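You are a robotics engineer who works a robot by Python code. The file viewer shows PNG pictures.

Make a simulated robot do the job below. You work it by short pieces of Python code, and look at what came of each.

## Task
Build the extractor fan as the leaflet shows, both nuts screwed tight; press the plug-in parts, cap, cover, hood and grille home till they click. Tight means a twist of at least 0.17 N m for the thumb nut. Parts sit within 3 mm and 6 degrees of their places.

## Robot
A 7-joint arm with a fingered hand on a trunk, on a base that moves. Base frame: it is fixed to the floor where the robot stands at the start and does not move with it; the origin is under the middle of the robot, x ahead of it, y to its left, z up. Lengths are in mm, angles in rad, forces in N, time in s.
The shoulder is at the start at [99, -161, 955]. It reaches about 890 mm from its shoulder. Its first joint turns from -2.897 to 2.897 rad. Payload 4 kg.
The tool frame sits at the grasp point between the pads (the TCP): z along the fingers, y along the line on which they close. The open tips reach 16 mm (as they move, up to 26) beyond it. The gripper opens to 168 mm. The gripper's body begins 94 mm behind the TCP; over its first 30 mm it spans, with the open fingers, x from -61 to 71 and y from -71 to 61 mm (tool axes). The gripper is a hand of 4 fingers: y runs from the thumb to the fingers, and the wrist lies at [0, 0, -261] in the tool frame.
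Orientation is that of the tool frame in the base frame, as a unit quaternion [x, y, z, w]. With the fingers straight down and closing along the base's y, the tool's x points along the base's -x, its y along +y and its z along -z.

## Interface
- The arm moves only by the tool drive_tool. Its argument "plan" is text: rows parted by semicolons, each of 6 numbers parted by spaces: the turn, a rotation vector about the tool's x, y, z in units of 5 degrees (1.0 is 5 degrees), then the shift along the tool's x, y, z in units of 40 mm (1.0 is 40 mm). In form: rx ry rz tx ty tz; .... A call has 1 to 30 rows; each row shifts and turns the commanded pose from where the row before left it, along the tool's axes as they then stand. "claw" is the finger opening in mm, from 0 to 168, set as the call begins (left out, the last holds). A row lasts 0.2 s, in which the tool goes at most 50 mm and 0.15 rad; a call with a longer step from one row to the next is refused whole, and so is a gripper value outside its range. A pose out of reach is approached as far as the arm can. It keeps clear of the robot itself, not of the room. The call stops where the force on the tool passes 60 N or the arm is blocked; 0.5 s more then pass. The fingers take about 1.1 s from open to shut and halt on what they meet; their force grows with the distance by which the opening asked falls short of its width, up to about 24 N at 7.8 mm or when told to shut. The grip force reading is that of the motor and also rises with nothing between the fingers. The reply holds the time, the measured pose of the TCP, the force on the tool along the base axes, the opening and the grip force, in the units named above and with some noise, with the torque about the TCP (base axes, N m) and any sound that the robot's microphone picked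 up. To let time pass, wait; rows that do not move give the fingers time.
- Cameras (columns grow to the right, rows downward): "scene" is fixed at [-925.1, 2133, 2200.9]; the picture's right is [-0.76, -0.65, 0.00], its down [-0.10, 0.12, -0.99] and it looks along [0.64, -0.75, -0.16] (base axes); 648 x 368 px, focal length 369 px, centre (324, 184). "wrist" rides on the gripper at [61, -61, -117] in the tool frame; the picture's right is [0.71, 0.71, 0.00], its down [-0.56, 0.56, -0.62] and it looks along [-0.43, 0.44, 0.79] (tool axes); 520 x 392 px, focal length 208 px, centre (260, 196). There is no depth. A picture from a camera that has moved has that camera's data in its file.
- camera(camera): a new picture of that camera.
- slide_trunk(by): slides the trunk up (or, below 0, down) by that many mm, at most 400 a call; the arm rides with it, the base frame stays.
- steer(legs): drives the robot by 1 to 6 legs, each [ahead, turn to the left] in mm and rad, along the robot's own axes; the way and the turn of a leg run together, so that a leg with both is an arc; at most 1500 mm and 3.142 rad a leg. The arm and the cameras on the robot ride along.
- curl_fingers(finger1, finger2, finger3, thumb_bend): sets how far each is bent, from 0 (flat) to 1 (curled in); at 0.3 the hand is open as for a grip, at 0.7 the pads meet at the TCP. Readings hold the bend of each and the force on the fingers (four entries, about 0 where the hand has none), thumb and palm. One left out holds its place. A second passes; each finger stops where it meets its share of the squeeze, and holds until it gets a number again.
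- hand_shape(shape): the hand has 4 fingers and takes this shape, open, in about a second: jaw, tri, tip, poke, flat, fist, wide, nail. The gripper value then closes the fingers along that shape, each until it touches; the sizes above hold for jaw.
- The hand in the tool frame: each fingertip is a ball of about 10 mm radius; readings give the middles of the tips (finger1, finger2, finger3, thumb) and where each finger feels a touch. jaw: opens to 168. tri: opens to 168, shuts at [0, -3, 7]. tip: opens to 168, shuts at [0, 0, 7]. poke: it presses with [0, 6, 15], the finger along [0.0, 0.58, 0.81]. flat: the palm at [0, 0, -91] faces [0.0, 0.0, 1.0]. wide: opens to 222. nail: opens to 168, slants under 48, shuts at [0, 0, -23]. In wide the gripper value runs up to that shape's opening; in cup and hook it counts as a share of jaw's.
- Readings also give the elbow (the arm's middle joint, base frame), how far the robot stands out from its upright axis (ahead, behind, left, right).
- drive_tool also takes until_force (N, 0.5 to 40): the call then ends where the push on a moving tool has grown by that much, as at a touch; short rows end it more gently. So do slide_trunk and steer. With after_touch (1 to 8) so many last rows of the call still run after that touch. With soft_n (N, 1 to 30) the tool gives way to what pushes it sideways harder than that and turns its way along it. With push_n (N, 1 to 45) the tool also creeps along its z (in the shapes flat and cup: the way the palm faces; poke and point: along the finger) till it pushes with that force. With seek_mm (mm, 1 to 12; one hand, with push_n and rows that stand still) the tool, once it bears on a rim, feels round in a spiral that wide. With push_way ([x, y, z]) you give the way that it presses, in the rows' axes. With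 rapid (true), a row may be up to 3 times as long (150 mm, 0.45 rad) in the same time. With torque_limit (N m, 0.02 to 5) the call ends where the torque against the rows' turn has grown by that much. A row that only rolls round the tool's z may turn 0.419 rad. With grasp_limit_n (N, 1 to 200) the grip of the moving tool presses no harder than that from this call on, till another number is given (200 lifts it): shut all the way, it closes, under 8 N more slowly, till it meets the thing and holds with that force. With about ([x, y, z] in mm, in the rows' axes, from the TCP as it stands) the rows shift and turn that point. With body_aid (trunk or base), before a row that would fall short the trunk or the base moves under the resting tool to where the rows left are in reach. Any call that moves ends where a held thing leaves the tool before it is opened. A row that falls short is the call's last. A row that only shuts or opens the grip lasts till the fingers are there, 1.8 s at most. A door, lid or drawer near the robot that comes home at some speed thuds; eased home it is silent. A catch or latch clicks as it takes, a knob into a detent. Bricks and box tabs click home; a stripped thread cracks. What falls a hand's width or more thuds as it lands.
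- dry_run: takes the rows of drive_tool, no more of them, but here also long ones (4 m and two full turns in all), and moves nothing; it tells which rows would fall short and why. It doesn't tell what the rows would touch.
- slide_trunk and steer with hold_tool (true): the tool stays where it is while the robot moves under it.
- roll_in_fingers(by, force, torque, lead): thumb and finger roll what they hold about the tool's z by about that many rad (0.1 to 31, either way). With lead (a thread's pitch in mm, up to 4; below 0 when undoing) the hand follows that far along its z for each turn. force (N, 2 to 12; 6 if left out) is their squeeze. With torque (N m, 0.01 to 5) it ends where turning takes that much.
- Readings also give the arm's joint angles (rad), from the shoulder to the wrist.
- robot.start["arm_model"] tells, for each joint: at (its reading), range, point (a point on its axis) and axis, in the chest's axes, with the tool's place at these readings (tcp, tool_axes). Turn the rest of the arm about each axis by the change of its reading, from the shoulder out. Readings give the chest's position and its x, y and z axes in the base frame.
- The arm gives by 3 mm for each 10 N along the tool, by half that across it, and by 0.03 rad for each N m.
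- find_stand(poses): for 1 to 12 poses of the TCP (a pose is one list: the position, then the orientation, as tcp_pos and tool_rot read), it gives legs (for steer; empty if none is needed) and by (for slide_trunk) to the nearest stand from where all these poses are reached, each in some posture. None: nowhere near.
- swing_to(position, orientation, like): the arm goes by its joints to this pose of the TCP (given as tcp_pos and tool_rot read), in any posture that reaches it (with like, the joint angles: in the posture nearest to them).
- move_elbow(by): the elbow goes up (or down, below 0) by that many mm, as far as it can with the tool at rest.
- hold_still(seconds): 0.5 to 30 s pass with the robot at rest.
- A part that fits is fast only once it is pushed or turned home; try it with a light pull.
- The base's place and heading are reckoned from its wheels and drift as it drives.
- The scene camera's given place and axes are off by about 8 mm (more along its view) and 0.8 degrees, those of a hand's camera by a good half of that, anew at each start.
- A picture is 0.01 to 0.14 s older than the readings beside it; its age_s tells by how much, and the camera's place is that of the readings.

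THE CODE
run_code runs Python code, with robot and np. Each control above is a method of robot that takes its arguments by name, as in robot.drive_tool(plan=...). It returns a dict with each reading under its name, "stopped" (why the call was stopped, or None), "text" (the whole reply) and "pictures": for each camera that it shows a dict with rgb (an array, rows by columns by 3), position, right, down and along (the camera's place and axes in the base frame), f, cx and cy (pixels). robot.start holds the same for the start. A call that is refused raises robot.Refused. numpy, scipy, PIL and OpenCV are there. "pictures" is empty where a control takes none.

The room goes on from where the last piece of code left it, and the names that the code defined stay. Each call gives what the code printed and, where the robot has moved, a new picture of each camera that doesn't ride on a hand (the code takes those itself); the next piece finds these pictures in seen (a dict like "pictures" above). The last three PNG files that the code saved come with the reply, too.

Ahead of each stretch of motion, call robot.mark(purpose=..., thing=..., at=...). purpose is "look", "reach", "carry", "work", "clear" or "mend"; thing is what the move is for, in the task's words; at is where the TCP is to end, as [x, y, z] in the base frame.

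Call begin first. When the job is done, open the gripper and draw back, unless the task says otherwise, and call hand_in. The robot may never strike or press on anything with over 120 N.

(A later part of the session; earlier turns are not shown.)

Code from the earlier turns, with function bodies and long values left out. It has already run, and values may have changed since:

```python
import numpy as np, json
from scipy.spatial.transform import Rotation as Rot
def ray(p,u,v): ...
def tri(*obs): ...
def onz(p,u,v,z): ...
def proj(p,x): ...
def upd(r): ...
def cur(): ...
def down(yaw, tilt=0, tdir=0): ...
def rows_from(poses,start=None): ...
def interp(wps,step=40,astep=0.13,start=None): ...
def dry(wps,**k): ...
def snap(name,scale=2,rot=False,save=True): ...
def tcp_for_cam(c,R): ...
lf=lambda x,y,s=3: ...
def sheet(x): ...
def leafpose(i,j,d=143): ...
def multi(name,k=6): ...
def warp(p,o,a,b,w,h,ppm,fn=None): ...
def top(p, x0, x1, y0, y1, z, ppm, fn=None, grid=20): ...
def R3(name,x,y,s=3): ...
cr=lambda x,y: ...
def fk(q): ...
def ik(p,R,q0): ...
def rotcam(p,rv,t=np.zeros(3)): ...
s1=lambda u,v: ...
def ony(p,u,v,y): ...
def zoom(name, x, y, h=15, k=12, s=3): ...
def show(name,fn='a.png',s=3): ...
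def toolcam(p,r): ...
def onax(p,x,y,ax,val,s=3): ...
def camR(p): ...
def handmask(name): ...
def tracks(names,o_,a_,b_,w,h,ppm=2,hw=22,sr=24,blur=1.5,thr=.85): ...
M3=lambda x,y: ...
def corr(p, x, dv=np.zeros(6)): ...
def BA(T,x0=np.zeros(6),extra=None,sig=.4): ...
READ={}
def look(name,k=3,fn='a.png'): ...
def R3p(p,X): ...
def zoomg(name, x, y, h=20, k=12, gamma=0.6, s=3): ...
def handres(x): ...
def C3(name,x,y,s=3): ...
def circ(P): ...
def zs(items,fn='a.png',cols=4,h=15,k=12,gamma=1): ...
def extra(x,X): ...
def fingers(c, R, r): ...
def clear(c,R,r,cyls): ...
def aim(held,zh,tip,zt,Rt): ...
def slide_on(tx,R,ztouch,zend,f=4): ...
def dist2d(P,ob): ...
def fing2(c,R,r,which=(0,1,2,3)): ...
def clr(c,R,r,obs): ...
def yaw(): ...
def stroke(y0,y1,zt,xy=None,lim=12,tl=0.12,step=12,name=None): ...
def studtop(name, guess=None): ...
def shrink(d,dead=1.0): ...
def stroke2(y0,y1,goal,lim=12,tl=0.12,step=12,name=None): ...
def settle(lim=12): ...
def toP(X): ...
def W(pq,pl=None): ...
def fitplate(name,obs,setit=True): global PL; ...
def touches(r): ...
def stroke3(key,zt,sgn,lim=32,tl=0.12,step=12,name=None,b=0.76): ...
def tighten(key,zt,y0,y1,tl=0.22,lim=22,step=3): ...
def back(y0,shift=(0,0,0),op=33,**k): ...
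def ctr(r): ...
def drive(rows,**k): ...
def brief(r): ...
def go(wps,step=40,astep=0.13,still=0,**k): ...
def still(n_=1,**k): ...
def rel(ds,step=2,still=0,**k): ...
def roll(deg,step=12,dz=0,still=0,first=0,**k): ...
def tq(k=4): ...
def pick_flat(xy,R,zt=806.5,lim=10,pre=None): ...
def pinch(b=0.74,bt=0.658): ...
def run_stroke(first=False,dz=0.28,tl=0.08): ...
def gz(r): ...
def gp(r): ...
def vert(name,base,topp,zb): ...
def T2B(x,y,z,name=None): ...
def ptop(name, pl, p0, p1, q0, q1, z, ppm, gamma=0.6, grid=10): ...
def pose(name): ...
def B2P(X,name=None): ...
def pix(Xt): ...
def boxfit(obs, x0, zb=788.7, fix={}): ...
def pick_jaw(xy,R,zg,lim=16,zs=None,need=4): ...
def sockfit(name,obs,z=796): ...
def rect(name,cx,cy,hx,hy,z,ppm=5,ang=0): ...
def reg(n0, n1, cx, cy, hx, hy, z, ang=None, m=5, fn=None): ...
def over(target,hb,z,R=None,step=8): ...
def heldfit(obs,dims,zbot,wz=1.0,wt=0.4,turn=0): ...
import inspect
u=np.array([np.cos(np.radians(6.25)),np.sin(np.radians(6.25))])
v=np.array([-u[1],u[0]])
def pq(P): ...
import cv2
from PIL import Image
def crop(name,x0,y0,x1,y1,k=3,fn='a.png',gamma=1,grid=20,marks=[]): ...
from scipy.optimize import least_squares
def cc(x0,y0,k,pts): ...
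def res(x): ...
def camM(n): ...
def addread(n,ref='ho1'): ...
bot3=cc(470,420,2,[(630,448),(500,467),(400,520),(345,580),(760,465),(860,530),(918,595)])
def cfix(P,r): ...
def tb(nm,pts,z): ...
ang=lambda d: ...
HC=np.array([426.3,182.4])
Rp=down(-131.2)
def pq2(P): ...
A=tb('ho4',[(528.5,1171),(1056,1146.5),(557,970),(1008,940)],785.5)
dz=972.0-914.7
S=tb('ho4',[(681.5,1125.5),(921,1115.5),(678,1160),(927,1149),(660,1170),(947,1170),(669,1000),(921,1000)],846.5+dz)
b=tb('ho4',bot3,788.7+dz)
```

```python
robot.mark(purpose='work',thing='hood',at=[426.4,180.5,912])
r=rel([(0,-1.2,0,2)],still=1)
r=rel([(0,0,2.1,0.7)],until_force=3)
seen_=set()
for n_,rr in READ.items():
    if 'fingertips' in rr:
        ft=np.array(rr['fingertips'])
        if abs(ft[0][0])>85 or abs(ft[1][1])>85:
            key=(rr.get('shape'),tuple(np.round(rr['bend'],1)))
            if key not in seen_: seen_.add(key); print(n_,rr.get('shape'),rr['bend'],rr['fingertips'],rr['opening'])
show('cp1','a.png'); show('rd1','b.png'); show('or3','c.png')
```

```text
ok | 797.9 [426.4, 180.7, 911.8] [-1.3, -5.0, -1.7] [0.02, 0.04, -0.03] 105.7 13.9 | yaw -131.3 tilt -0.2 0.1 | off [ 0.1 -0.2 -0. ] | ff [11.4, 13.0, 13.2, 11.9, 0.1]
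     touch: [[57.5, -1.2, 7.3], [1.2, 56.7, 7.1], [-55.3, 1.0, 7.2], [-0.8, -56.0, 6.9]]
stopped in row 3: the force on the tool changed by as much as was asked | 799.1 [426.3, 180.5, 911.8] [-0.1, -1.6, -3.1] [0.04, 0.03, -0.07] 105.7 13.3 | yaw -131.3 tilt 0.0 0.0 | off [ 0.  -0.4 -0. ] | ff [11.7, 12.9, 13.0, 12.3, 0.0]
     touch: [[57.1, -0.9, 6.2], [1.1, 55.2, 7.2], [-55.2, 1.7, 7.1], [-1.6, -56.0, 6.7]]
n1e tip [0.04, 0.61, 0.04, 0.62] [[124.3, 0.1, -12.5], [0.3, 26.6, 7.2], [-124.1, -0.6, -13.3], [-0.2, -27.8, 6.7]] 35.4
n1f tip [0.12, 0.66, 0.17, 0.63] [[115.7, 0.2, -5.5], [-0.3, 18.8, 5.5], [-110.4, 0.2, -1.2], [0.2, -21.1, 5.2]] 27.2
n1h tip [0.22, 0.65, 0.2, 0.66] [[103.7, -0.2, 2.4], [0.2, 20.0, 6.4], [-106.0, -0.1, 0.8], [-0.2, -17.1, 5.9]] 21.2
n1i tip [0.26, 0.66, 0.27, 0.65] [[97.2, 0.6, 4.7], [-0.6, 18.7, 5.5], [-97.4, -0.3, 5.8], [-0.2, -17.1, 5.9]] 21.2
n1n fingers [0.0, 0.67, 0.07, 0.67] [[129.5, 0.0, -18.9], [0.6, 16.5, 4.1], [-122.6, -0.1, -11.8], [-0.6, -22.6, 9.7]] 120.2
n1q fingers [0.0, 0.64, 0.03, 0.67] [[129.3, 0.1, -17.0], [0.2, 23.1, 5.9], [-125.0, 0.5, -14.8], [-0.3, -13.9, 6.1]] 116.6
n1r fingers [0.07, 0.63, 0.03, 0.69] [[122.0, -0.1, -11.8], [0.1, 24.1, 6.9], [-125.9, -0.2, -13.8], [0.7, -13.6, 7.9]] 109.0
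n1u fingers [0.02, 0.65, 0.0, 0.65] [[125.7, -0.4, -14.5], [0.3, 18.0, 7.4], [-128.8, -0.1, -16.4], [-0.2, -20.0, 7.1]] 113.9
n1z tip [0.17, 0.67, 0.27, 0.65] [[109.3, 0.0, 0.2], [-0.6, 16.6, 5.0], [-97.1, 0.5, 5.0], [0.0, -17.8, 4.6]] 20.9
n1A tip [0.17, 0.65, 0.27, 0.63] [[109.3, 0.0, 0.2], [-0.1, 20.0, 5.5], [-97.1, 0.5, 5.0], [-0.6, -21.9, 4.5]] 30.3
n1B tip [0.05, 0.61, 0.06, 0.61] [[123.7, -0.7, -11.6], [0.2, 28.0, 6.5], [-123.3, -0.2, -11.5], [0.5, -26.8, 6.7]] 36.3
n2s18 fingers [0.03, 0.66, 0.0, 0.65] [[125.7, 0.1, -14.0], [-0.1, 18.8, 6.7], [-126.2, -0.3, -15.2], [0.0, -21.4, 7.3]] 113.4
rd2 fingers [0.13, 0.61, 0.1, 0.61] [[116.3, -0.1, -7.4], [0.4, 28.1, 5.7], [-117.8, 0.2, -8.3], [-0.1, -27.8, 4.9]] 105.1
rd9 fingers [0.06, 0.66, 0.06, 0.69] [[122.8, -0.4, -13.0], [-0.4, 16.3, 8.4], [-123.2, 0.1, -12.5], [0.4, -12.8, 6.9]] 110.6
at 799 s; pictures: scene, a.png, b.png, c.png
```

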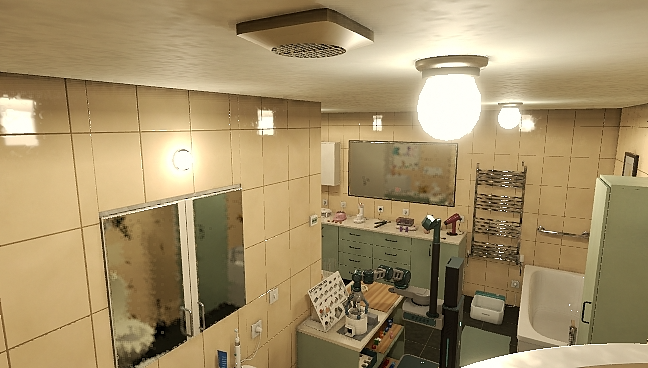

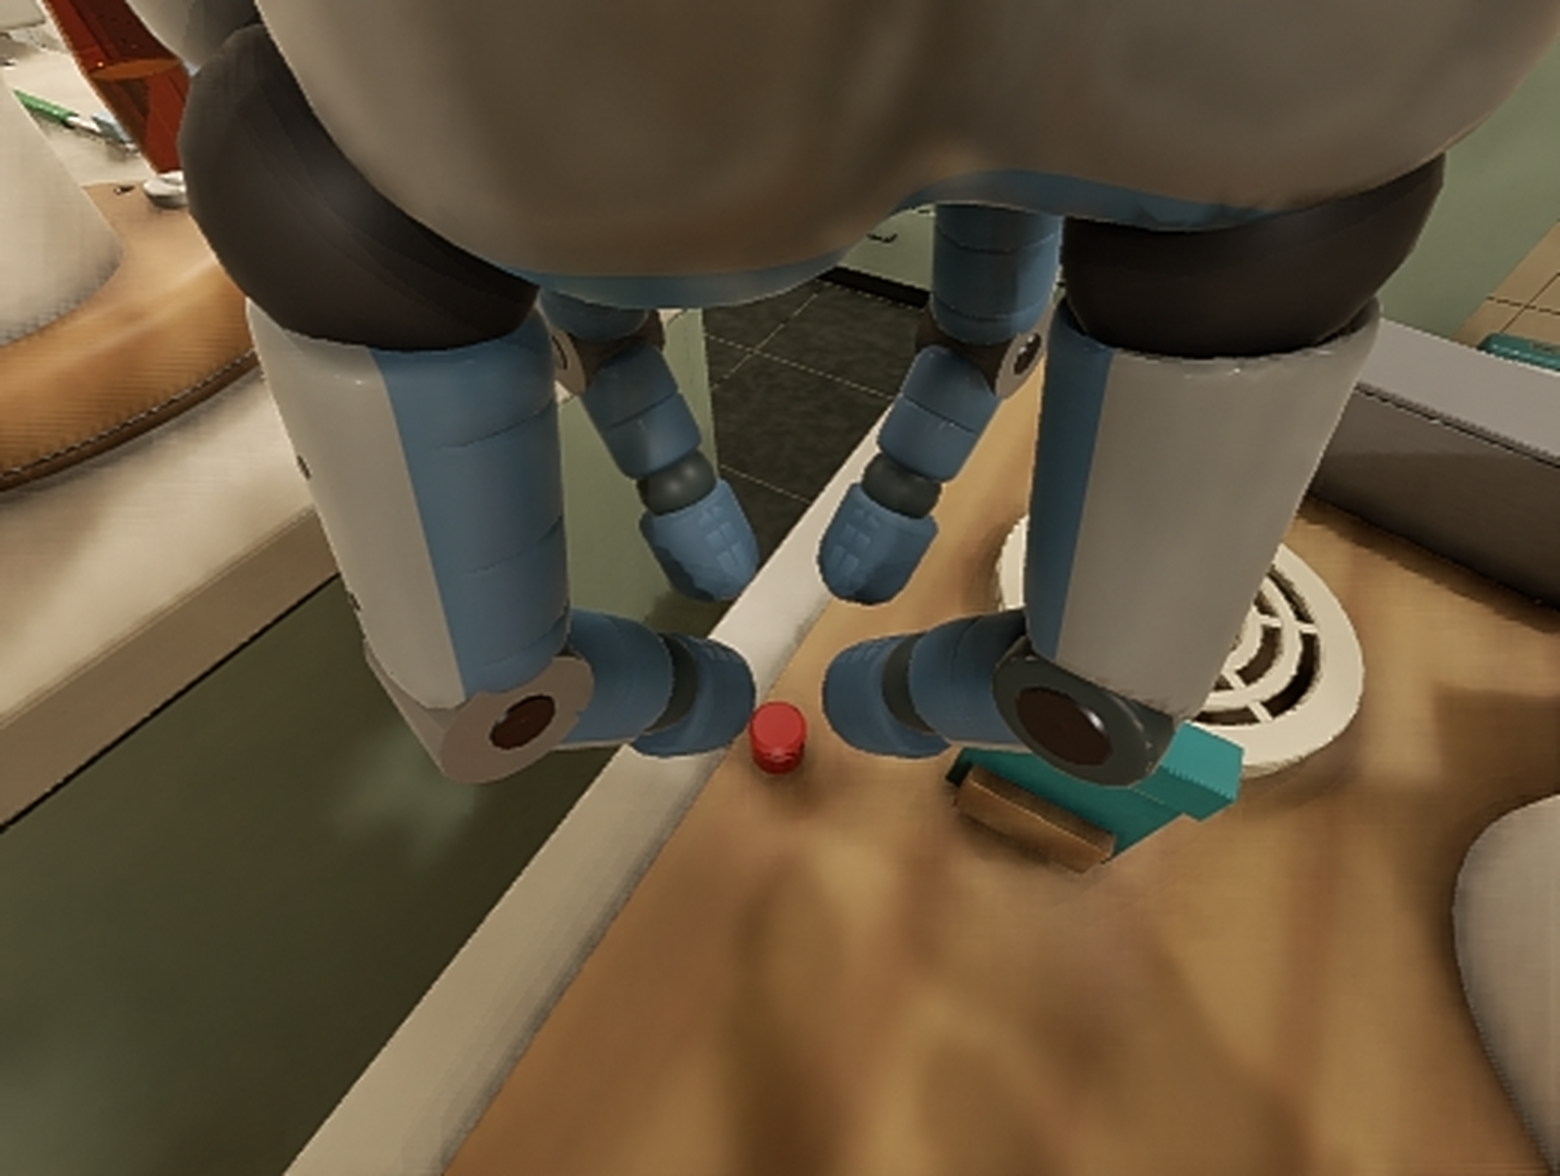

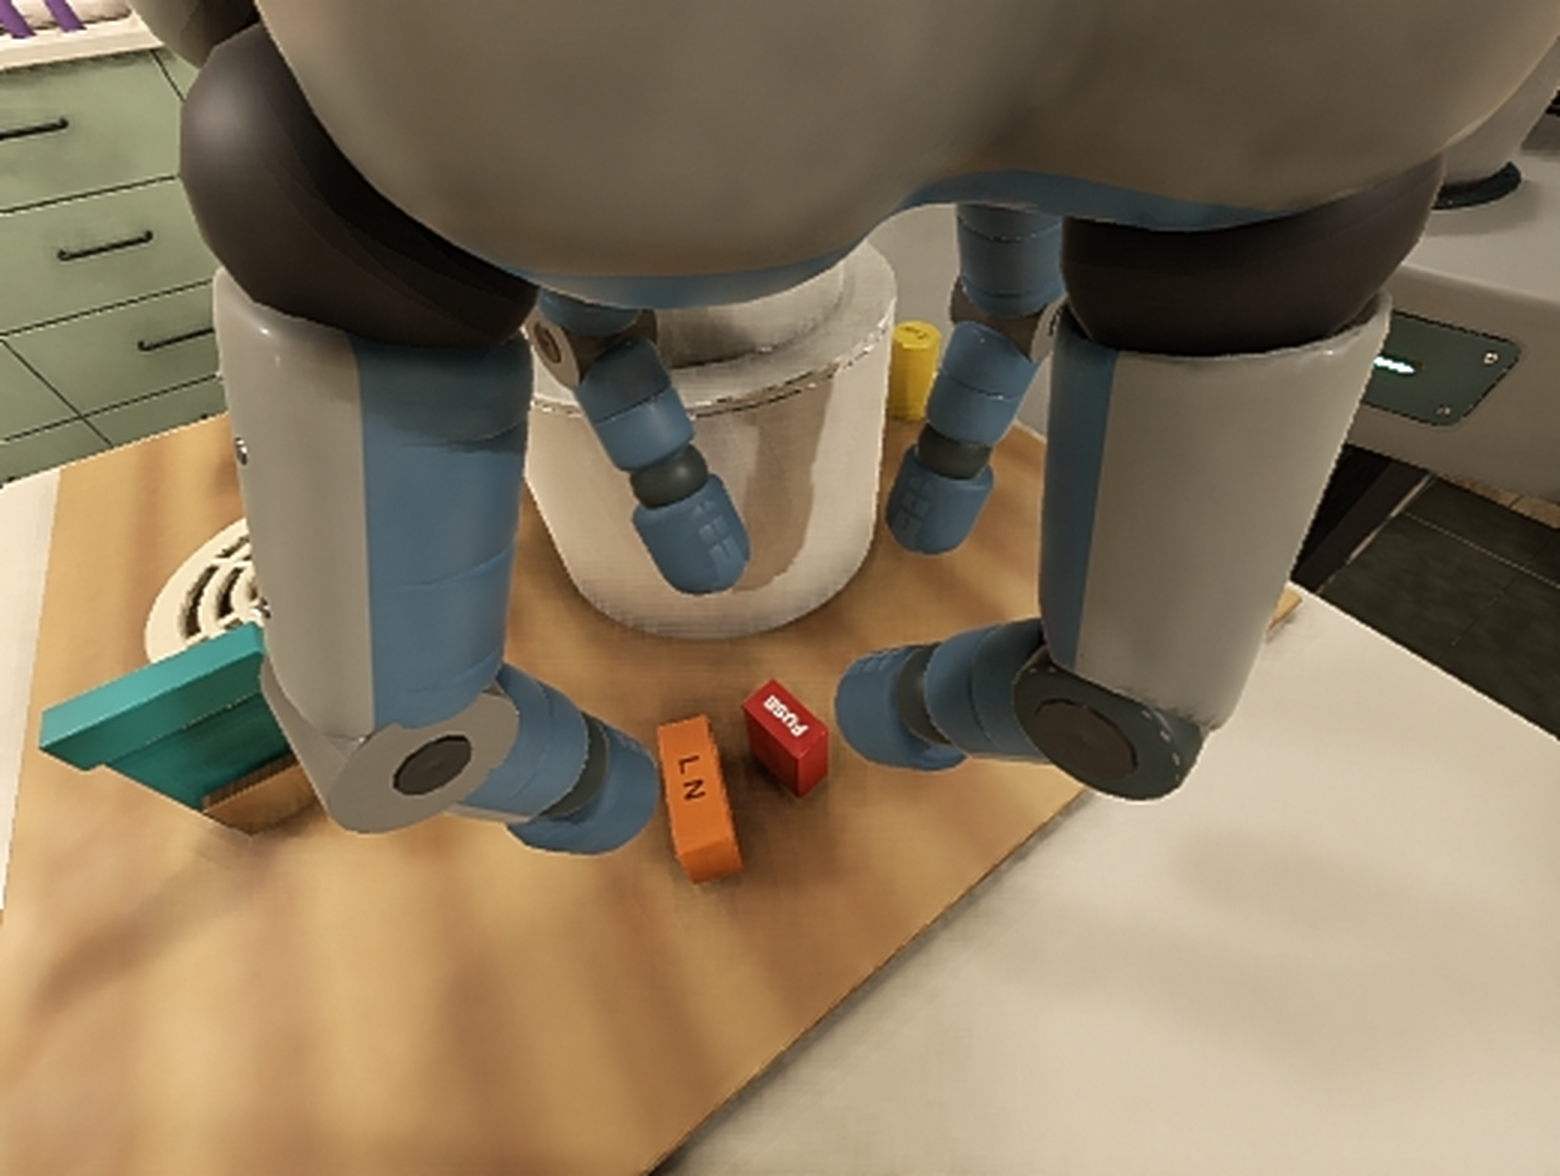

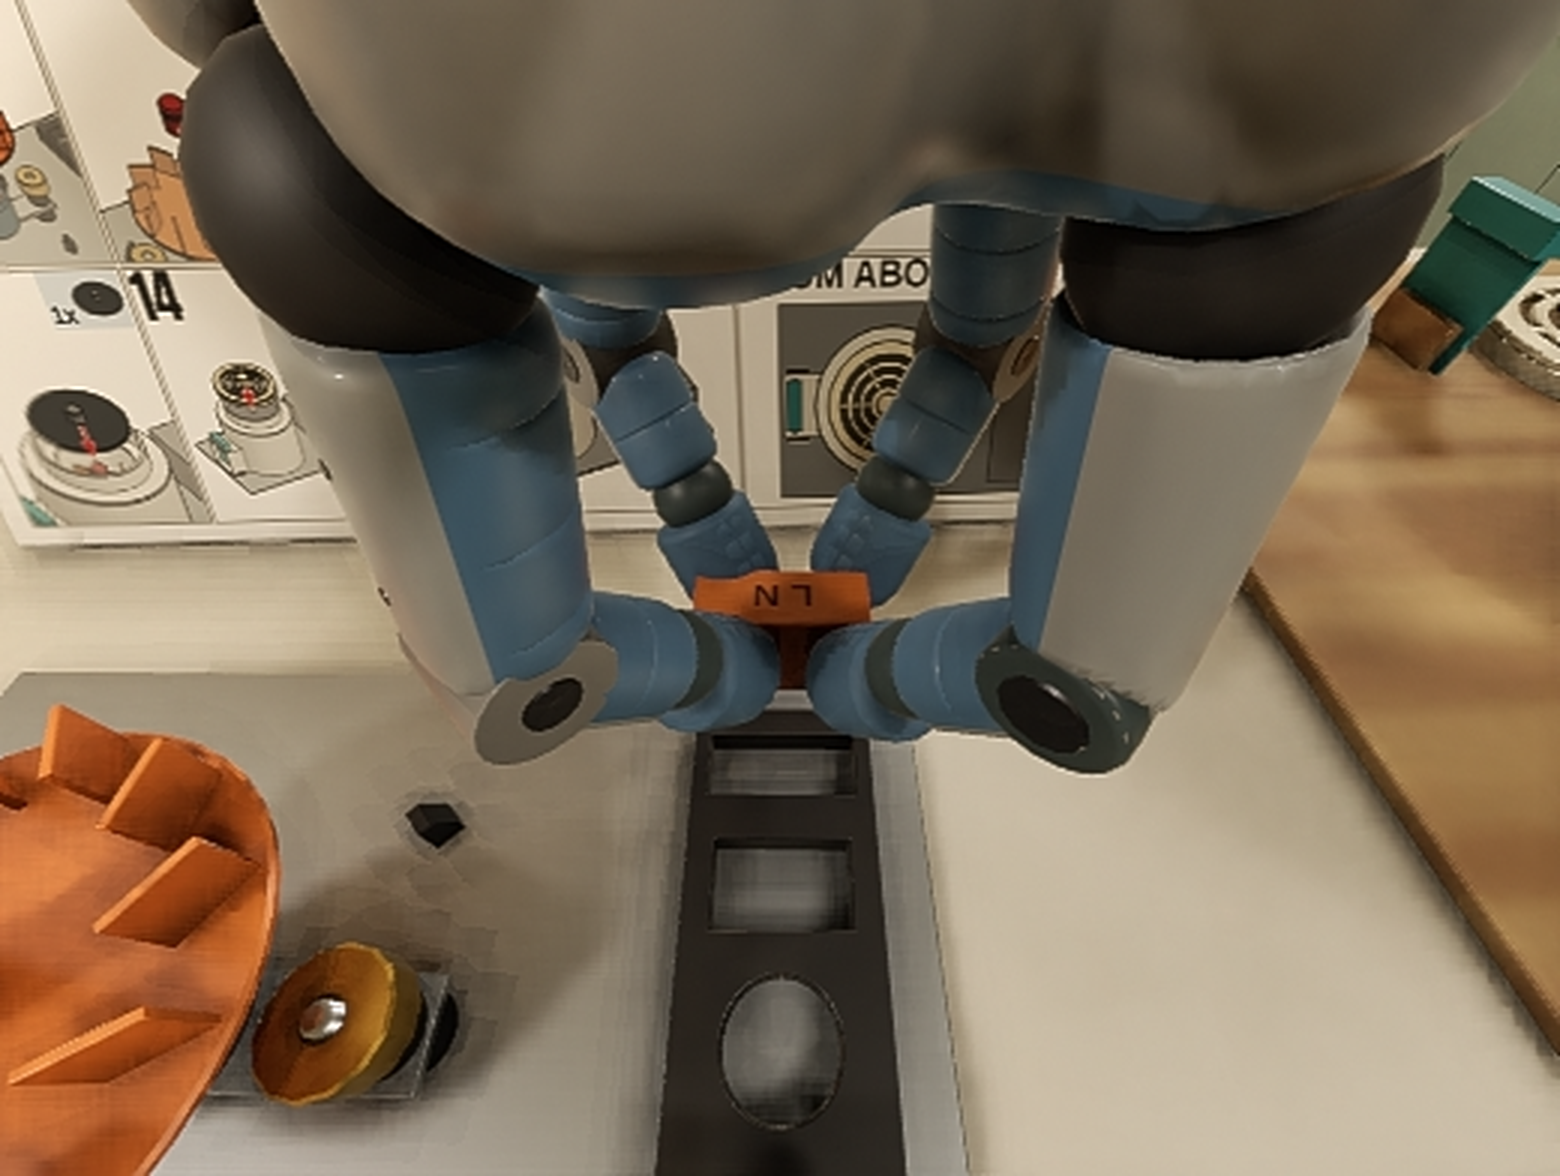

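```python
crop('cv1',20,520,220,740,4,'a.png',grid=10)
crop('rd1',20,600,330,850,4,'b.png',grid=10)
crop('cp1',930,700,1270,890,4,'c.png',grid=10)
```

```text
at 799 s; pictures: a.png, b.png, c.png
```

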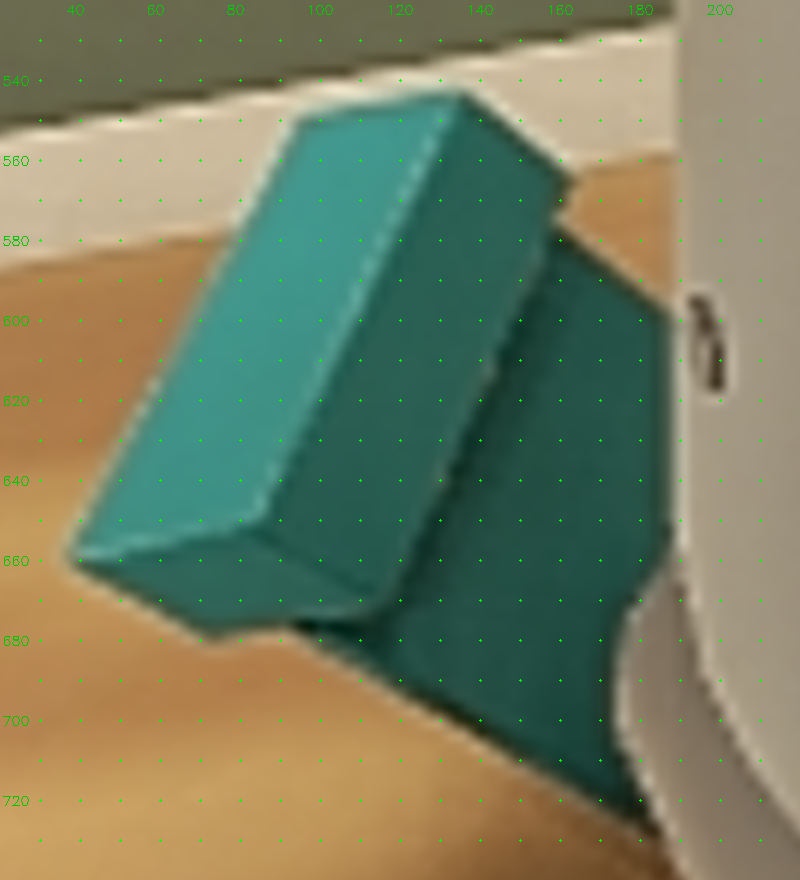

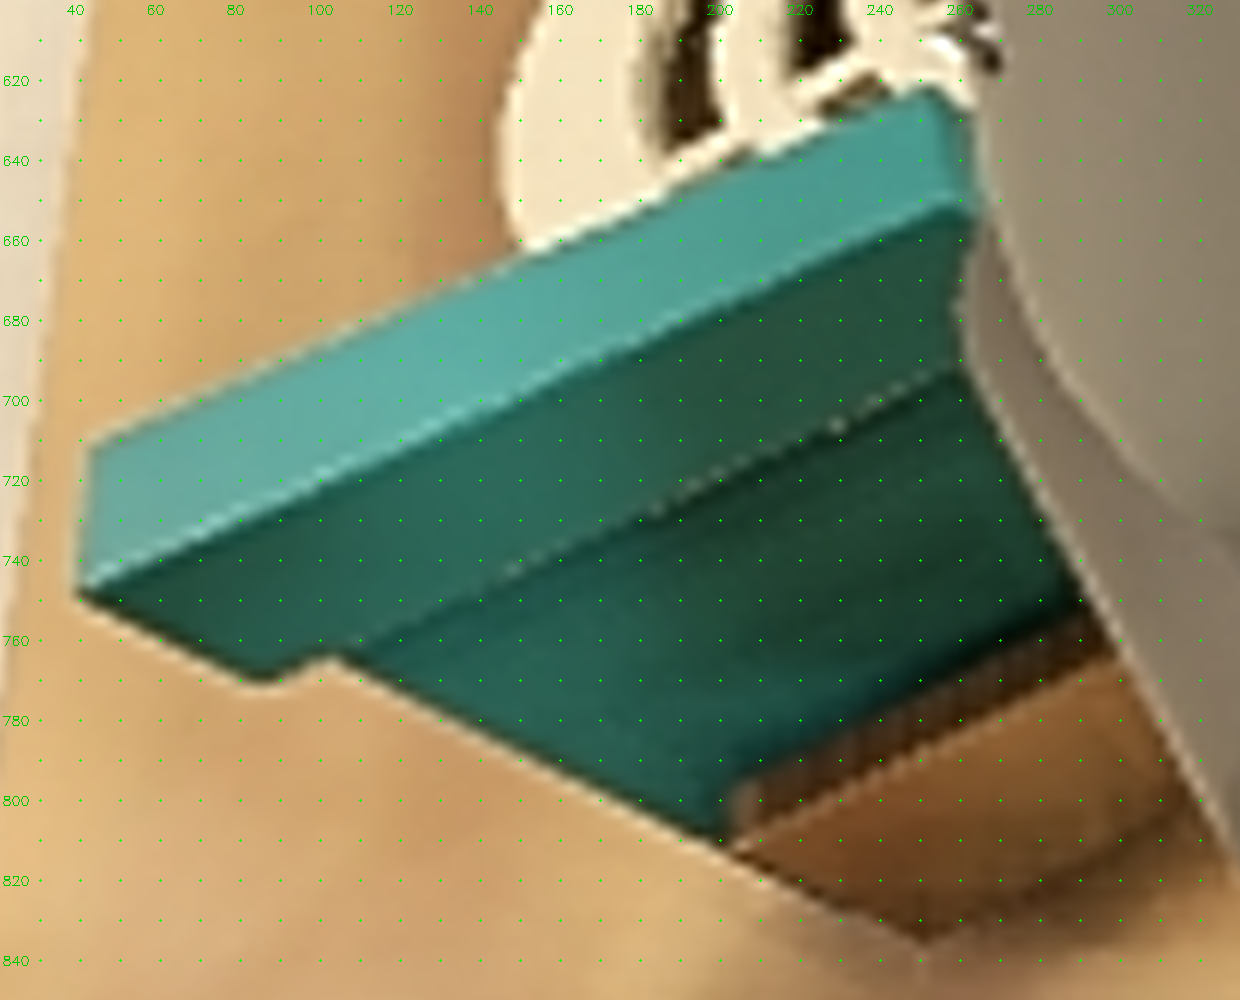

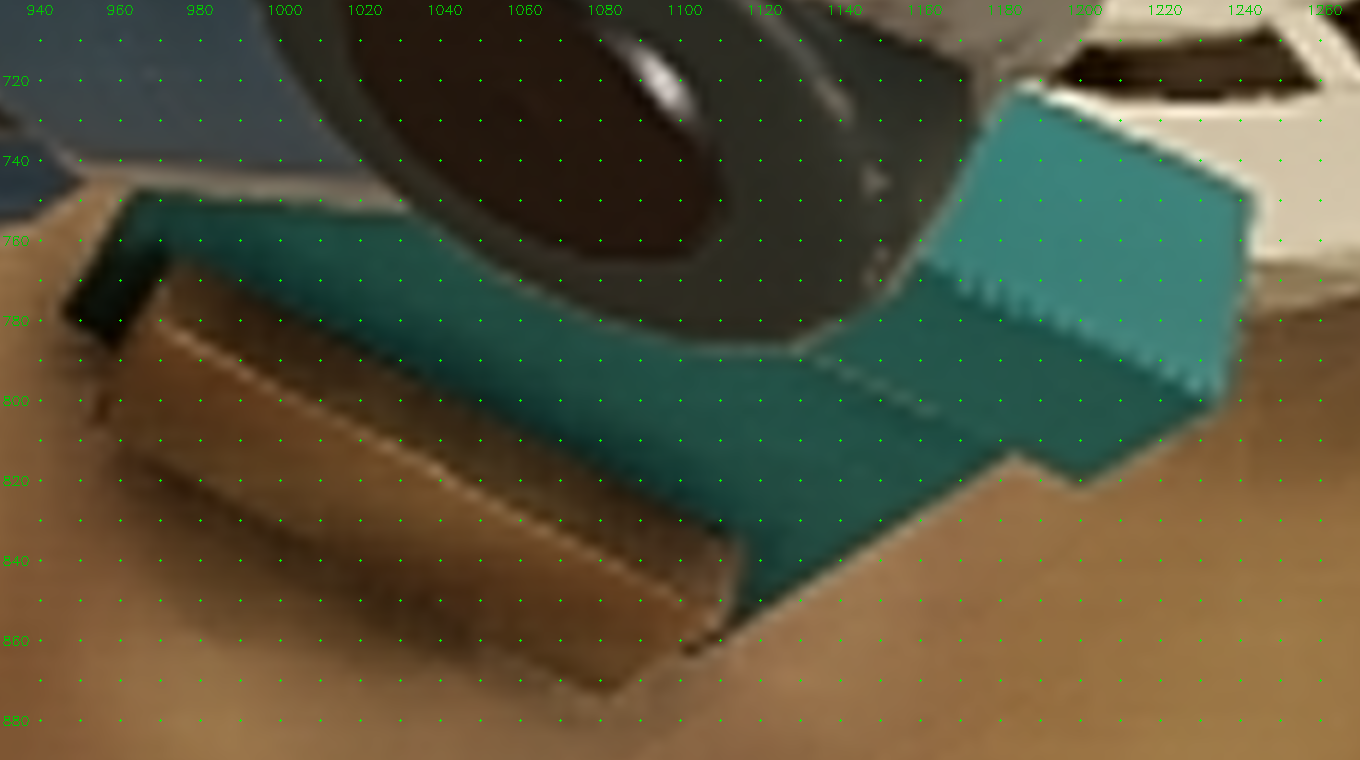

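```python
FO=[('cv1',(1,1,1),(94,549)),('cv1',(1,-1,1),(136,542)),('cv1',(-1,-1,1),(85,651)),('cv1',(-1,1,1),(36,659)),('cv1',(-1,1,0),(73,680)),('cv1',(-1,-1,0),(116,672)),('cv1',(1,-1,0),(164,565)),
('rd1',(1,-1,1),(42,712)),('rd1',(1,1,1),(39,748)),('rd1',(-1,-1,1),(253,621)),('rd1',(-1,1,1),(259,650)),('rd1',(1,1,0),(86,772)),
('cp1',(-1,-1,1),(1244,749)),('cp1',(-1,1,1),(1236,802)),('cp1',(-1,1,0),(1201,823))]
def fpt(x,c):
    a=np.radians(x[2]); e=np.array([np.cos(a),np.sin(a),0]); n=np.array([-e[1],e[0],0])
    return np.array([x[0],x[1],x[5]-(1-c[2])*x[6]])+e*c[0]*x[3]/2+n*c[1]*x[4]/2
def fres(x): return np.concatenate([np.array(B2P(fpt(x,c),n))[:2]-np.array(p) for n,c,p in FO])
s=least_squares(fres,[763,-248,8,55,13,854,12]); print(np.round(s.x,1),np.round(s.fun,1)); FL=s.x
# blade end in cp1, holder
e=np.array([np.cos(np.radians(FL[2])),np.sin(np.radians(FL[2]))]); n=np.array([-e[1],e[0]])
for lab,(a,b),z,nm in [('blade far bottom',(945,779),788.7,'cp1'),('blade top near',(1184,813),FL[5]-FL[6],'cp1'),('holder base near',(1081,875),788.7,'cp1'),('holder base far',(955,812),788.7,'cp1'),('holder base far',(251,836),788.7,'rd1'),('holder top far',(203,812),806,'rd1'),('holder top far',(970,782),806,'cp1')]:
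    P=T2B(a,b,z,nm)[:2]-FL[:2]; print(lab,np.round([P@e,P@n],1))
SL=np.array([426.0,180.3])+95.3*v; print(SL)
for tl in (0,15,20,30):
    R=down(6.3,tl,96.3); print(tl,np.round(R.apply([0,0,1]),2))
```

```text
[ 761.1 -241.5   10.4   49.    13.3  857.6   13.3] [ 2.2  0.8  0.6  1.3 -3.6  1.3 -1.3  1.8 -1.3  0.9 -0.3  0.6  0.5  0.9
  1.4 -0.1 -0.6  2.9  0.4  0.8 -0.9  3.1  0.7  1.7  1.2 -3.4  0.6 -2.9
  0.5 -3.1]
blade far bottom [25.   1.5]
blade top near [-20.9   7. ]
holder base near [-19.6   7.9]
holder base far [18.5  9.7]
holder base far [20.4  6.2]
holder top far [22.8  2.6]
holder top far [19.1  6.6]
[415.62498683 275.03356903]
0 [ 0.  0. -1.]
15 [-0.03  0.26 -0.97]
20 [-0.04  0.34 -0.94]
30 [-0.05  0.5  -0.87]
at 799 s; pictures: none, as the robot has not moved
```

```python
for th in (13,16,20):
    Rk=down(-79.6,th,280.4); Rs=down(-83.7,th,276.3)
    zk=Rk.apply([0,0,1]); zs_=Rs.apply([0,0,1])
    Pk=np.array([FL[0],FL[1],851])-7*zk; Ps=np.array([SL[0],SL[1],850])-7*zs_
    wp=[((426.3,180.5,960),Rp),((560,-60,985),down(-105,th/2,278)),(Pk+[0,0,50],Rk),(Pk,Rk),(Pk+[0,0,60],Rk),((560,-60,1000),Rs),((430,180,1010),Rs),(Ps+[0,0,140],Rs),(Ps+[0,0,70],Rs),(Ps,Rs)]
    print(th,np.round(Pk,1),np.round(Ps,1)); dry(wp)
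```

```text
13 [ 760.9 -240.   857.8] [415.5 276.6 856.8]
18 would fall short: row 13, 14, 15, 16, 17, 18 (row 13: joint 5 at its end (1 is at the shoulder); short by 12.0 mm and 0.0 rad; another posture of the arm reaches the last pose; with body_aid the robot looks for a place from which the rows are in reach)
fingertips at the last pose, as now bent (base frame): [[409.0, 336.0, 836.0], [477.0, 282.0, 850.0], [422.0, 216.0, 864.0], [354.0, 268.0, 850.0]]
16 [ 760.8 -239.6  857.7] [415.4 277.  856.7]
18 would fall short: row 13, 14, 15, 16, 17, 18 (row 13: joint 5 at its end (1 is at the shoulder); short by 57.0 mm and 0.0 rad; no clear posture reaches the last pose from here; it does with the base 200.0 mm ahead and 0.0 to the left; it does with the tool turned by [0.157, 0.192, -0.052] rad about the base axes; with body_aid the robot looks for a place from which the rows are in reach)
fingertips at the last pose, as now bent (base frame): [[409.0, 335.0, 833.0], [477.0, 282.0, 850.0], [422.0, 217.0, 867.0], [354.0, 268.0, 850.0]]
20 [ 760.7 -239.2  857.6] [415.4 277.4 856.6]
18 would fall short: row 12, 13, 14, 15, 16, 17, 18 (row 12: joint 5 at its end (1 is at the shoulder); short by 16.0 mm and 0.0 rad; no clear posture reaches the last pose from here; it does with the base 100.0 mm ahead and 0.0 to the left; it does with the tool turned by [0.262, 0.035, 0.0] rad about the base axes; with body_aid the robot looks for a place from which the rows are in reach)
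fingertips at the last pose, as now bent (base frame): [[409.0, 334.0, 829.0], [477.0, 282.0, 850.0], [422.0, 218.0, 871.0], [354.0, 268.0, 850.0]]
at 799 s; pictures: scene
```

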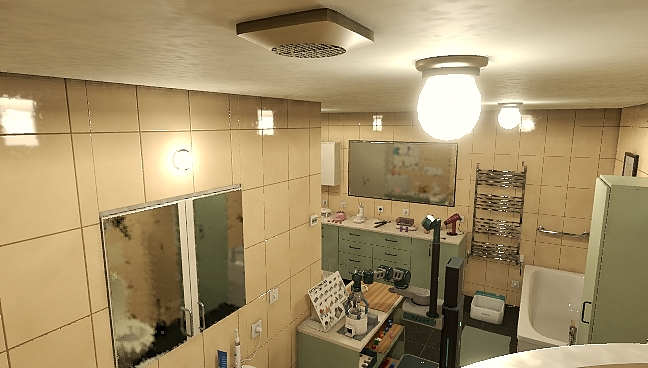

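```python
am=robot.start['arm_model']; print(am)
rr=READ['ho5']; print(rr['joint angles'],rr['chest position'],rr['chest axes'],rr['trunk travel left (down, up)'],rr['stands out'],rr['elbow'])
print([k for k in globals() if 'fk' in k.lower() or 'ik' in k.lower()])
```

```text
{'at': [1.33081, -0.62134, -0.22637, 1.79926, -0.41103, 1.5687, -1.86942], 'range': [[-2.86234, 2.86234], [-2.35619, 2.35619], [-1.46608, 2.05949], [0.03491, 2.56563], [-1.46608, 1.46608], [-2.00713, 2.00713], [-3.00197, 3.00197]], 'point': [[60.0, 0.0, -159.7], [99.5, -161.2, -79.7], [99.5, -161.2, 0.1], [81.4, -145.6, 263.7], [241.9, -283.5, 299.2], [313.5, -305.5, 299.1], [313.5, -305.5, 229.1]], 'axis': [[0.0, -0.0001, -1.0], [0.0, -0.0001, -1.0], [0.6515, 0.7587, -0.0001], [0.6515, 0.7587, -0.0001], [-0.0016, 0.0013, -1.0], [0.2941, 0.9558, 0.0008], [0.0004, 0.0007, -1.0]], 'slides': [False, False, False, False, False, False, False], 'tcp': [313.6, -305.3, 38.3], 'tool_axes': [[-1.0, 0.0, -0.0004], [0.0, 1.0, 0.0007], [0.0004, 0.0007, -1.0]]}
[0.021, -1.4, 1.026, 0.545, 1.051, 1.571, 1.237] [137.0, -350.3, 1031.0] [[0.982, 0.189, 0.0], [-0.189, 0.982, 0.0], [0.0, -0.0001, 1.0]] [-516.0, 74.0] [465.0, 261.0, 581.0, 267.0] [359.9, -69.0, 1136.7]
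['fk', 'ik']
at 799 s; pictures: none, as the robot has not moved
```

```python
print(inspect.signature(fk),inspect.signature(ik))
AT=np.array(am['at']);PT=np.array(am['point']);AXS=np.array(am['axis']);RG=np.array(am['range'])
def FK(q,ch,CA):
    R=np.eye(3);t=np.zeros(3);pts=[]
    for i in range(7):
        pts.append(R@PT[i]+t)
        Ri=Rot.from_rotvec(AXS[i]/np.linalg.norm(AXS[i])*(q[i]-AT[i])).as_matrix()
        t=R@(PT[i]-Ri@PT[i])+t; R=R@Ri
    p=R@np.array(am['tcp'])+t; Rt=R@np.array(am['tool_axes']).T
    return ch+CA.T@p, CA.T@Rt, [ch+CA.T@x for x in pts]
ch=np.array(rr['chest position']);CA=np.array(rr['chest axes'])
p_,R_,pts=FK(rr['joint angles'],ch,CA); print(np.round(p_,1),rr['tcp_pos'],np.degrees((Rot.from_matrix(R_).inv()*Rot.from_quat(rr['tool_rot'])).magnitude()),np.round(pts,0))
def IK(P,R,q0,dzs=0,ch=ch,CA=CA,m=0.02):
    def f(q):
        p,Rm,_=FK(q,ch+[0,0,dzs],CA); return np.r_[p-P,200*(Rot.from_matrix(Rm)*R.inv()).as_rotvec(),0.05*(q-q0)]
    s=least_squares(f,np.clip(q0,RG[:,0]+m+1e-3,RG[:,1]-m-1e-3),bounds=(RG[:,0]+m,RG[:,1]-m),max_nfev=80); return s.x,np.linalg.norm(s.fun[:6])
rng=np.random.default_rng(0)
for th in (10,13,16):
  for dzs in (-100,0,60):
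    Rs=down(-83.7,th,276.3); Ps=np.array([SL[0],SL[1],850])-7*Rs.apply([0,0,1])
    q,e=IK(Ps,Rs,np.array(rr['joint angles']),dzs); q2,e2=IK(Ps+[0,0,70],Rs,q,dzs)
    print(th,dzs,np.round(q,2),round(e,1),np.round(q2,2),round(e2,1))
```

```text
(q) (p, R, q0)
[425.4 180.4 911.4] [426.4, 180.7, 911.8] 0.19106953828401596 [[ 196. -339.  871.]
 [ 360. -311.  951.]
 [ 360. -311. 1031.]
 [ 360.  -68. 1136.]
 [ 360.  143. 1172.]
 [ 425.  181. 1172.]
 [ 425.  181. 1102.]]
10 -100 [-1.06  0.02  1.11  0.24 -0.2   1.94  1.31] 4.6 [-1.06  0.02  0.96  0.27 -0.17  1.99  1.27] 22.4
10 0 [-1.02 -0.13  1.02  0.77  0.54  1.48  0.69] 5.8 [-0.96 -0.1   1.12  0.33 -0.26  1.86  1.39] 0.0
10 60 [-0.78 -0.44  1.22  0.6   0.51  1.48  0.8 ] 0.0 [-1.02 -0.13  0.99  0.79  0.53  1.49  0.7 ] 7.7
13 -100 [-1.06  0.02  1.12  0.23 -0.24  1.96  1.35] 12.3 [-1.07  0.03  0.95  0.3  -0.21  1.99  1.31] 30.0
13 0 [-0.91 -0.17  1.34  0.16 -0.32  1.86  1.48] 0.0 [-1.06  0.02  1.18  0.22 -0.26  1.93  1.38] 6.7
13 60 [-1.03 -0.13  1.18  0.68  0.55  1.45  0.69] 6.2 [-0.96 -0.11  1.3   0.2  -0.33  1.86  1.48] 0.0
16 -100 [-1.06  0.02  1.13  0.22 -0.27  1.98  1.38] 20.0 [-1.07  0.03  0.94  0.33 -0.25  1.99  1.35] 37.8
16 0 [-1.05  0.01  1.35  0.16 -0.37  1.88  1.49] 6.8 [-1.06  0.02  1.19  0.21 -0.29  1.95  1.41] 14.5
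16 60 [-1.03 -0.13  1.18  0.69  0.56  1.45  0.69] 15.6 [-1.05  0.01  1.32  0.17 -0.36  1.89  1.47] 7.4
at 799 s; pictures: none, as the robot has not moved
```

```python
for th in (6,8,10,11.5):
    Rk=down(-79.6,th,280.4); Rs=down(-83.7,th,276.3)
    zk=Rk.apply([0,0,1]); zs_=Rs.apply([0,0,1])
    Pk=np.array([FL[0],FL[1],852])-7*zk; Ps=np.array([SL[0],SL[1],853])-7*zs_
    wp=[((426.3,180.5,960),Rp),((560,-60,985),down(-105,th/2,278)),(Pk+[0,0,50],Rk),(Pk,Rk),(Pk+[0,0,60],Rk),((560,-60,1000),Rs),((430,180,1000),Rs),(Ps+[0,0,125],Rs),(Ps+[0,0,70],Rs),(Ps,Rs)]
    print(th,np.round(Pk,1),np.round(Ps,1)); dry(wp)
Rs=down(-83.7,18,276.3); Ps=np.array([SL[0],SL[1],853])-7*Rs.apply([0,0,1])
print(robot.find_stand(poses=[list(map(float,Ps))+list(map(float,Rs.as_quat())),list(map(float,Ps+[0,0,120]))+list(map(float,Rs.as_quat()))])['text'])
```

```text
6 [ 761.  -240.8  859. ] [415.5 275.8 860. ]
18 would fall short: row 15, 16, 17 (row 15: the arm can't take that pose from this posture; short by 38.0 mm and 0.0 rad; another posture of the arm reaches the last pose; with body_aid the robot looks for a place from which the rows are in reach)
fingertips at the last pose, as now bent (base frame): [[409.0, 337.0, 846.0], [477.0, 282.0, 853.0], [422.0, 215.0, 860.0], [354.0, 268.0, 853.0]]
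8 [ 761.  -240.6  858.9] [415.5 276.  859.9]
18 would fall short: row 15, 16, 17, 18 (row 15: the arm can't take that pose from this posture; short by 86.0 mm and 0.0 rad; another posture of the arm reaches the last pose; with body_aid the robot looks for a place from which the rows are in reach)
fingertips at the last pose, as now bent (base frame): [[408.0, 337.0, 844.0], [477.0, 282.0, 853.0], [422.0, 215.0, 862.0], [354.0, 268.0, 853.0]]
10 [ 760.9 -240.3  858.9] [415.5 276.2 859.9]
18 would fall short: row 14, 15, 16, 17, 18 (row 14: the arm can't take that pose from this posture; short by 38.0 mm and 0.0 rad; another posture of the arm reaches the last pose; with body_aid the robot looks for a place from which the rows are in reach)
fingertips at the last pose, as now bent (base frame): [[409.0, 337.0, 842.0], [477.0, 282.0, 853.0], [422.0, 215.0, 864.0], [354.0, 268.0, 853.0]]
11.5 [ 760.9 -240.1  858.9] [415.5 276.4 859.9]
18 would fall short: row 14, 15, 16, 17, 18 (row 14: the arm can't take that pose from this posture; short by 67.0 mm and 0.0 rad; another posture of the arm reaches the last pose; with body_aid the robot looks for a place from which the rows are in reach)
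fingertips at the last pose, as now bent (base frame): [[409.0, 336.0, 840.0], [477.0, 282.0, 853.0], [422.0, 216.0, 865.0], [354.0, 268.0, 853.0]]
legs: [[0.0, -1.571], [-300.0, 0.0], [0.0, 1.571]]
by: 0.0
at 799 s; pictures: scene
```

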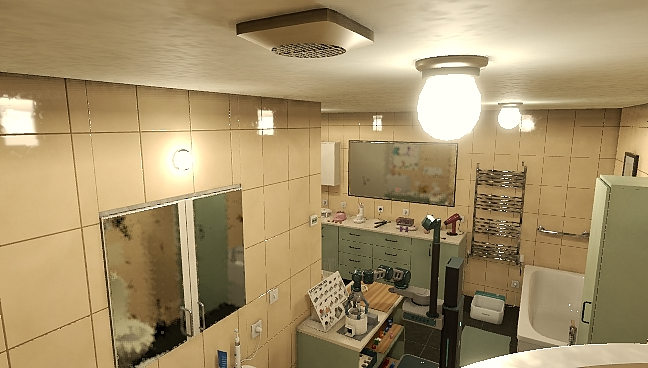

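```python
print(robot.start['stands out'], robot.start.get('robot x, y, heading'))
for n_,r_ in READ.items():
    if n_ in ('leaf1','leaf2','leaf3','leaf4','plate1','w0','parts2','b2a','b2h','s1a','m1','sp1','sp11') and 'stands out' in r_: print(n_,r_['robot x, y, heading'],r_['stands out'])
B0=np.array([136.1,-346.5]);hd=0.192
def rb(P): d=np.array(P[:2])-B0; return np.round([d@[np.cos(hd),np.sin(hd)],d@[-np.sin(hd),np.cos(hd)]])
for z in (100,150,200,250,300):
    print(z,[rb(T2B(a,b,z,'ho1')).tolist() for a,b in [(97,1110),(130,1045),(150,1160),(250,1170),(340,905)]],[rb(T2B(a,b,z,'sp11')).tolist() for a,b in [(1360,850),(1335,770),(1310,885),(1090,820)]])
print('table edge',np.round(tb('ho1',[(262,1170),(545,500)],781),0),np.round(tb('sp11',[(1093,1170),(1083,790)],781),0),np.round(tb('ho4',[(1135,1170),(840,290)],781),0))
im=seen['scene']['rgb']; Image.fromarray(cv2.resize(im[200:368,280:520],None,fx=6,fy=6,interpolation=cv2.INTER_CUBIC)).save('a.png')
```

```text
[418.0, 255.0, 267.0, 410.0] [-2.3, 1.9, -0.0]
b2h [136.1, -346.5, 0.192] [514.0, 261.0, 267.0, 365.0]
s1a [136.1, -346.5, 0.192] [457.0, 261.0, 368.0, 267.0]
m1 [136.1, -346.5, 0.192] [486.0, 261.0, 267.0, 267.0]
sp1 [136.1, -346.5, 0.192] [370.0, 261.0, 267.0, 267.0]
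sp11 [136.1, -346.5, 0.192] [452.0, 261.0, 579.0, 267.0]
100 [[-367.0, -214.0], [-371.0, -150.0], [-274.0, -253.0], [-153.0, -255.0], [-184.0, 21.0]] [[-362.0, 108.0], [-360.0, -12.0], [-283.0, 175.0], [4.0, 159.0]]
150 [[-326.0, -209.0], [-330.0, -149.0], [-237.0, -247.0], [-122.0, -249.0], [-152.0, 14.0]] [[-323.0, 131.0], [-321.0, 18.0], [-248.0, 195.0], [23.0, 180.0]]
200 [[-284.0, -205.0], [-288.0, -148.0], [-200.0, -241.0], [-92.0, -243.0], [-120.0, 6.0]] [[-284.0, 155.0], [-282.0, 48.0], [-213.0, 215.0], [43.0, 201.0]]
250 [[-243.0, -201.0], [-246.0, -147.0], [-163.0, -234.0], [-61.0, -236.0], [-87.0, -2.0]] [[-245.0, 179.0], [-243.0, 78.0], [-178.0, 235.0], [62.0, 221.0]]
300 [[-201.0, -197.0], [-204.0, -146.0], [-127.0, -228.0], [-30.0, -230.0], [-55.0, -10.0]] [[-205.0, 202.0], [-204.0, 108.0], [-143.0, 255.0], [82.0, 242.0]]
table edge [[ 433. -461.]
 [ 373. -128.]] [[299. 242.]
 [320. 129.]] [[ 290.  284.]
 [ 406. -347.]]
at 799 s; pictures: a.png
```

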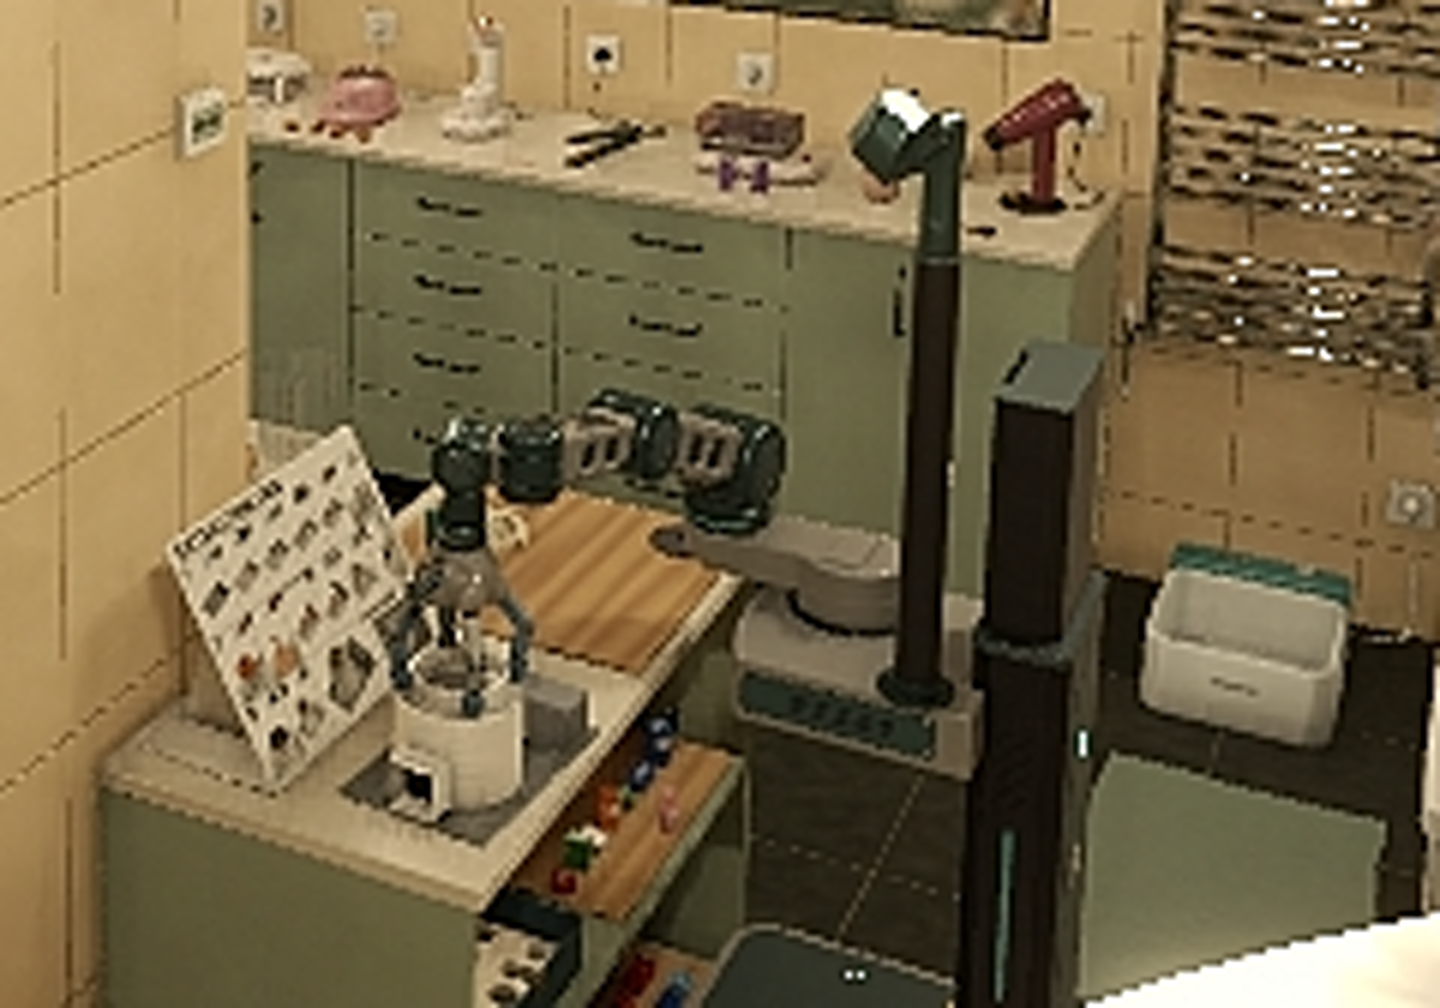

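```python
def sols(P,R,n=14,dzs=0):
    out=[]
    for i in range(n):
        q0=np.array([rng.uniform(-1.4,-0.3),rng.uniform(-0.9,0.5),rng.uniform(0.8,1.5),rng.uniform(0.1,0.9),rng.uniform(-1,1.4),rng.uniform(1.2,1.95),1.0])
        def f(q):
            p,Rm,_=FK(q,ch+[0,0,dzs],CA); return np.r_[p-P,200*(Rot.from_matrix(Rm)*R.inv()).as_rotvec()]
        s=least_squares(f,q0,bounds=(RG[:,0]+0.02,RG[:,1]-0.02),max_nfev=40)
        if np.linalg.norm(s.fun)<0.5: out.append(np.round(s.x,2))
    return sorted(out,key=lambda q:q[4])
th=10;Rs=down(-83.7,th,276.3); Ps=np.array([SL[0],SL[1],853])-7*Rs.apply([0,0,1])
for h in (0,60,120):
    print(h); 
    for q in sols(Ps+[0,0,h],Rs,10): print('  ',q)
```

```text
0
   [-0.71 -0.41  1.24  0.34 -0.38  1.74  1.58]
   [-0.68 -0.47  1.31  0.19 -0.25  1.81  1.48]
60
   [-1.06  0.04  1.08  0.42 -0.34  1.81  1.44]
   [-1.04  0.01  1.08  0.42 -0.34  1.81  1.44]
   [-0.98 -0.06  1.09  0.41 -0.32  1.81  1.44]
   [-0.97 -0.08  1.09  0.41 -0.31  1.81  1.44]
120
at 799 s; pictures: none, as the robot has not moved
```

```python
S=seen['scene']
def sfloor(px,py,z=0):
    d=np.array(S['along'])+np.array(S['right'])*(px-S['cx'])/S['f']+np.array(S['down'])*(py-S['cy'])/S['f']
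    c=np.array(S['position']); return c+d*(z-c[2])/d[2]
def sproj(P):
    d=np.array(P)-np.array(S['position']); a=d@np.array(S['along']); return S['cx']+S['f']*(d@np.array(S['right']))/a,S['cy']+S['f']*(d@np.array(S['down']))/a
for lab,p in [('basket',(470,319)),('basket',(501,324)),('mat',(466,326)),('mat',(510,337)),('mat',(511,366)),('tub',(519,330)),('tub',(517,360)),('counter',(443,305))]:
    P=sfloor(*p); print(lab,np.round(P[:2]),rb(P))
for z in (200,240): P=sfloor(402.5,355,z); print('base corner',z,rb(P), rb(sfloor(440,361,z)))
print('rug',[rb(T2B(a,b,0,'ho4')).tolist() for a,b in [(1100,1052),(1385,1027),(1455,1170)]],'mat',[rb(T2B(a,b,0,'ho4')).tolist() for a,b in [(855,315),(920,455),(1070,455)]])
for n_ in ('leaf1','w0'): 
    pass
Image.fromarray(cv2.resize(robot.start['pictures']['scene']['rgb'][180:368,280:648],None,fx=4,fy=4,interpolation=cv2.INTER_CUBIC)).save('a.png')
Image.fromarray(cv2.resize(S['rgb'][180:368,280:648],None,fx=4,fy=4,interpolation=cv2.INTER_CUBIC)).save('b.png')
```

```text
basket [  378. -1965.] [  -71. -1635.]
basket [   76. -2082.] [ -390. -1692.]
mat [  359. -1784.] [  -56. -1453.]
mat [  -72. -1868.] [ -495. -1454.]
mat [ -209. -1360.] [-532. -929.]
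tub [ -109. -2079.] [ -571. -1653.]
tub [ -228. -1493.] [ -577. -1056.]
counter [  752. -2087.] [  273. -1826.]
base corner 200 [ 306. -299.] [  -1. -377.]
base corner 240 [ 289. -240.] [ -12. -317.]
rug [[-57.0, 579.0], [-476.0, 600.0], [-459.0, 750.0]] mat [[-94.0, -1406.0], [-129.0, -689.0], [-526.0, -645.0]]
at 799 s; pictures: a.png, b.png
```

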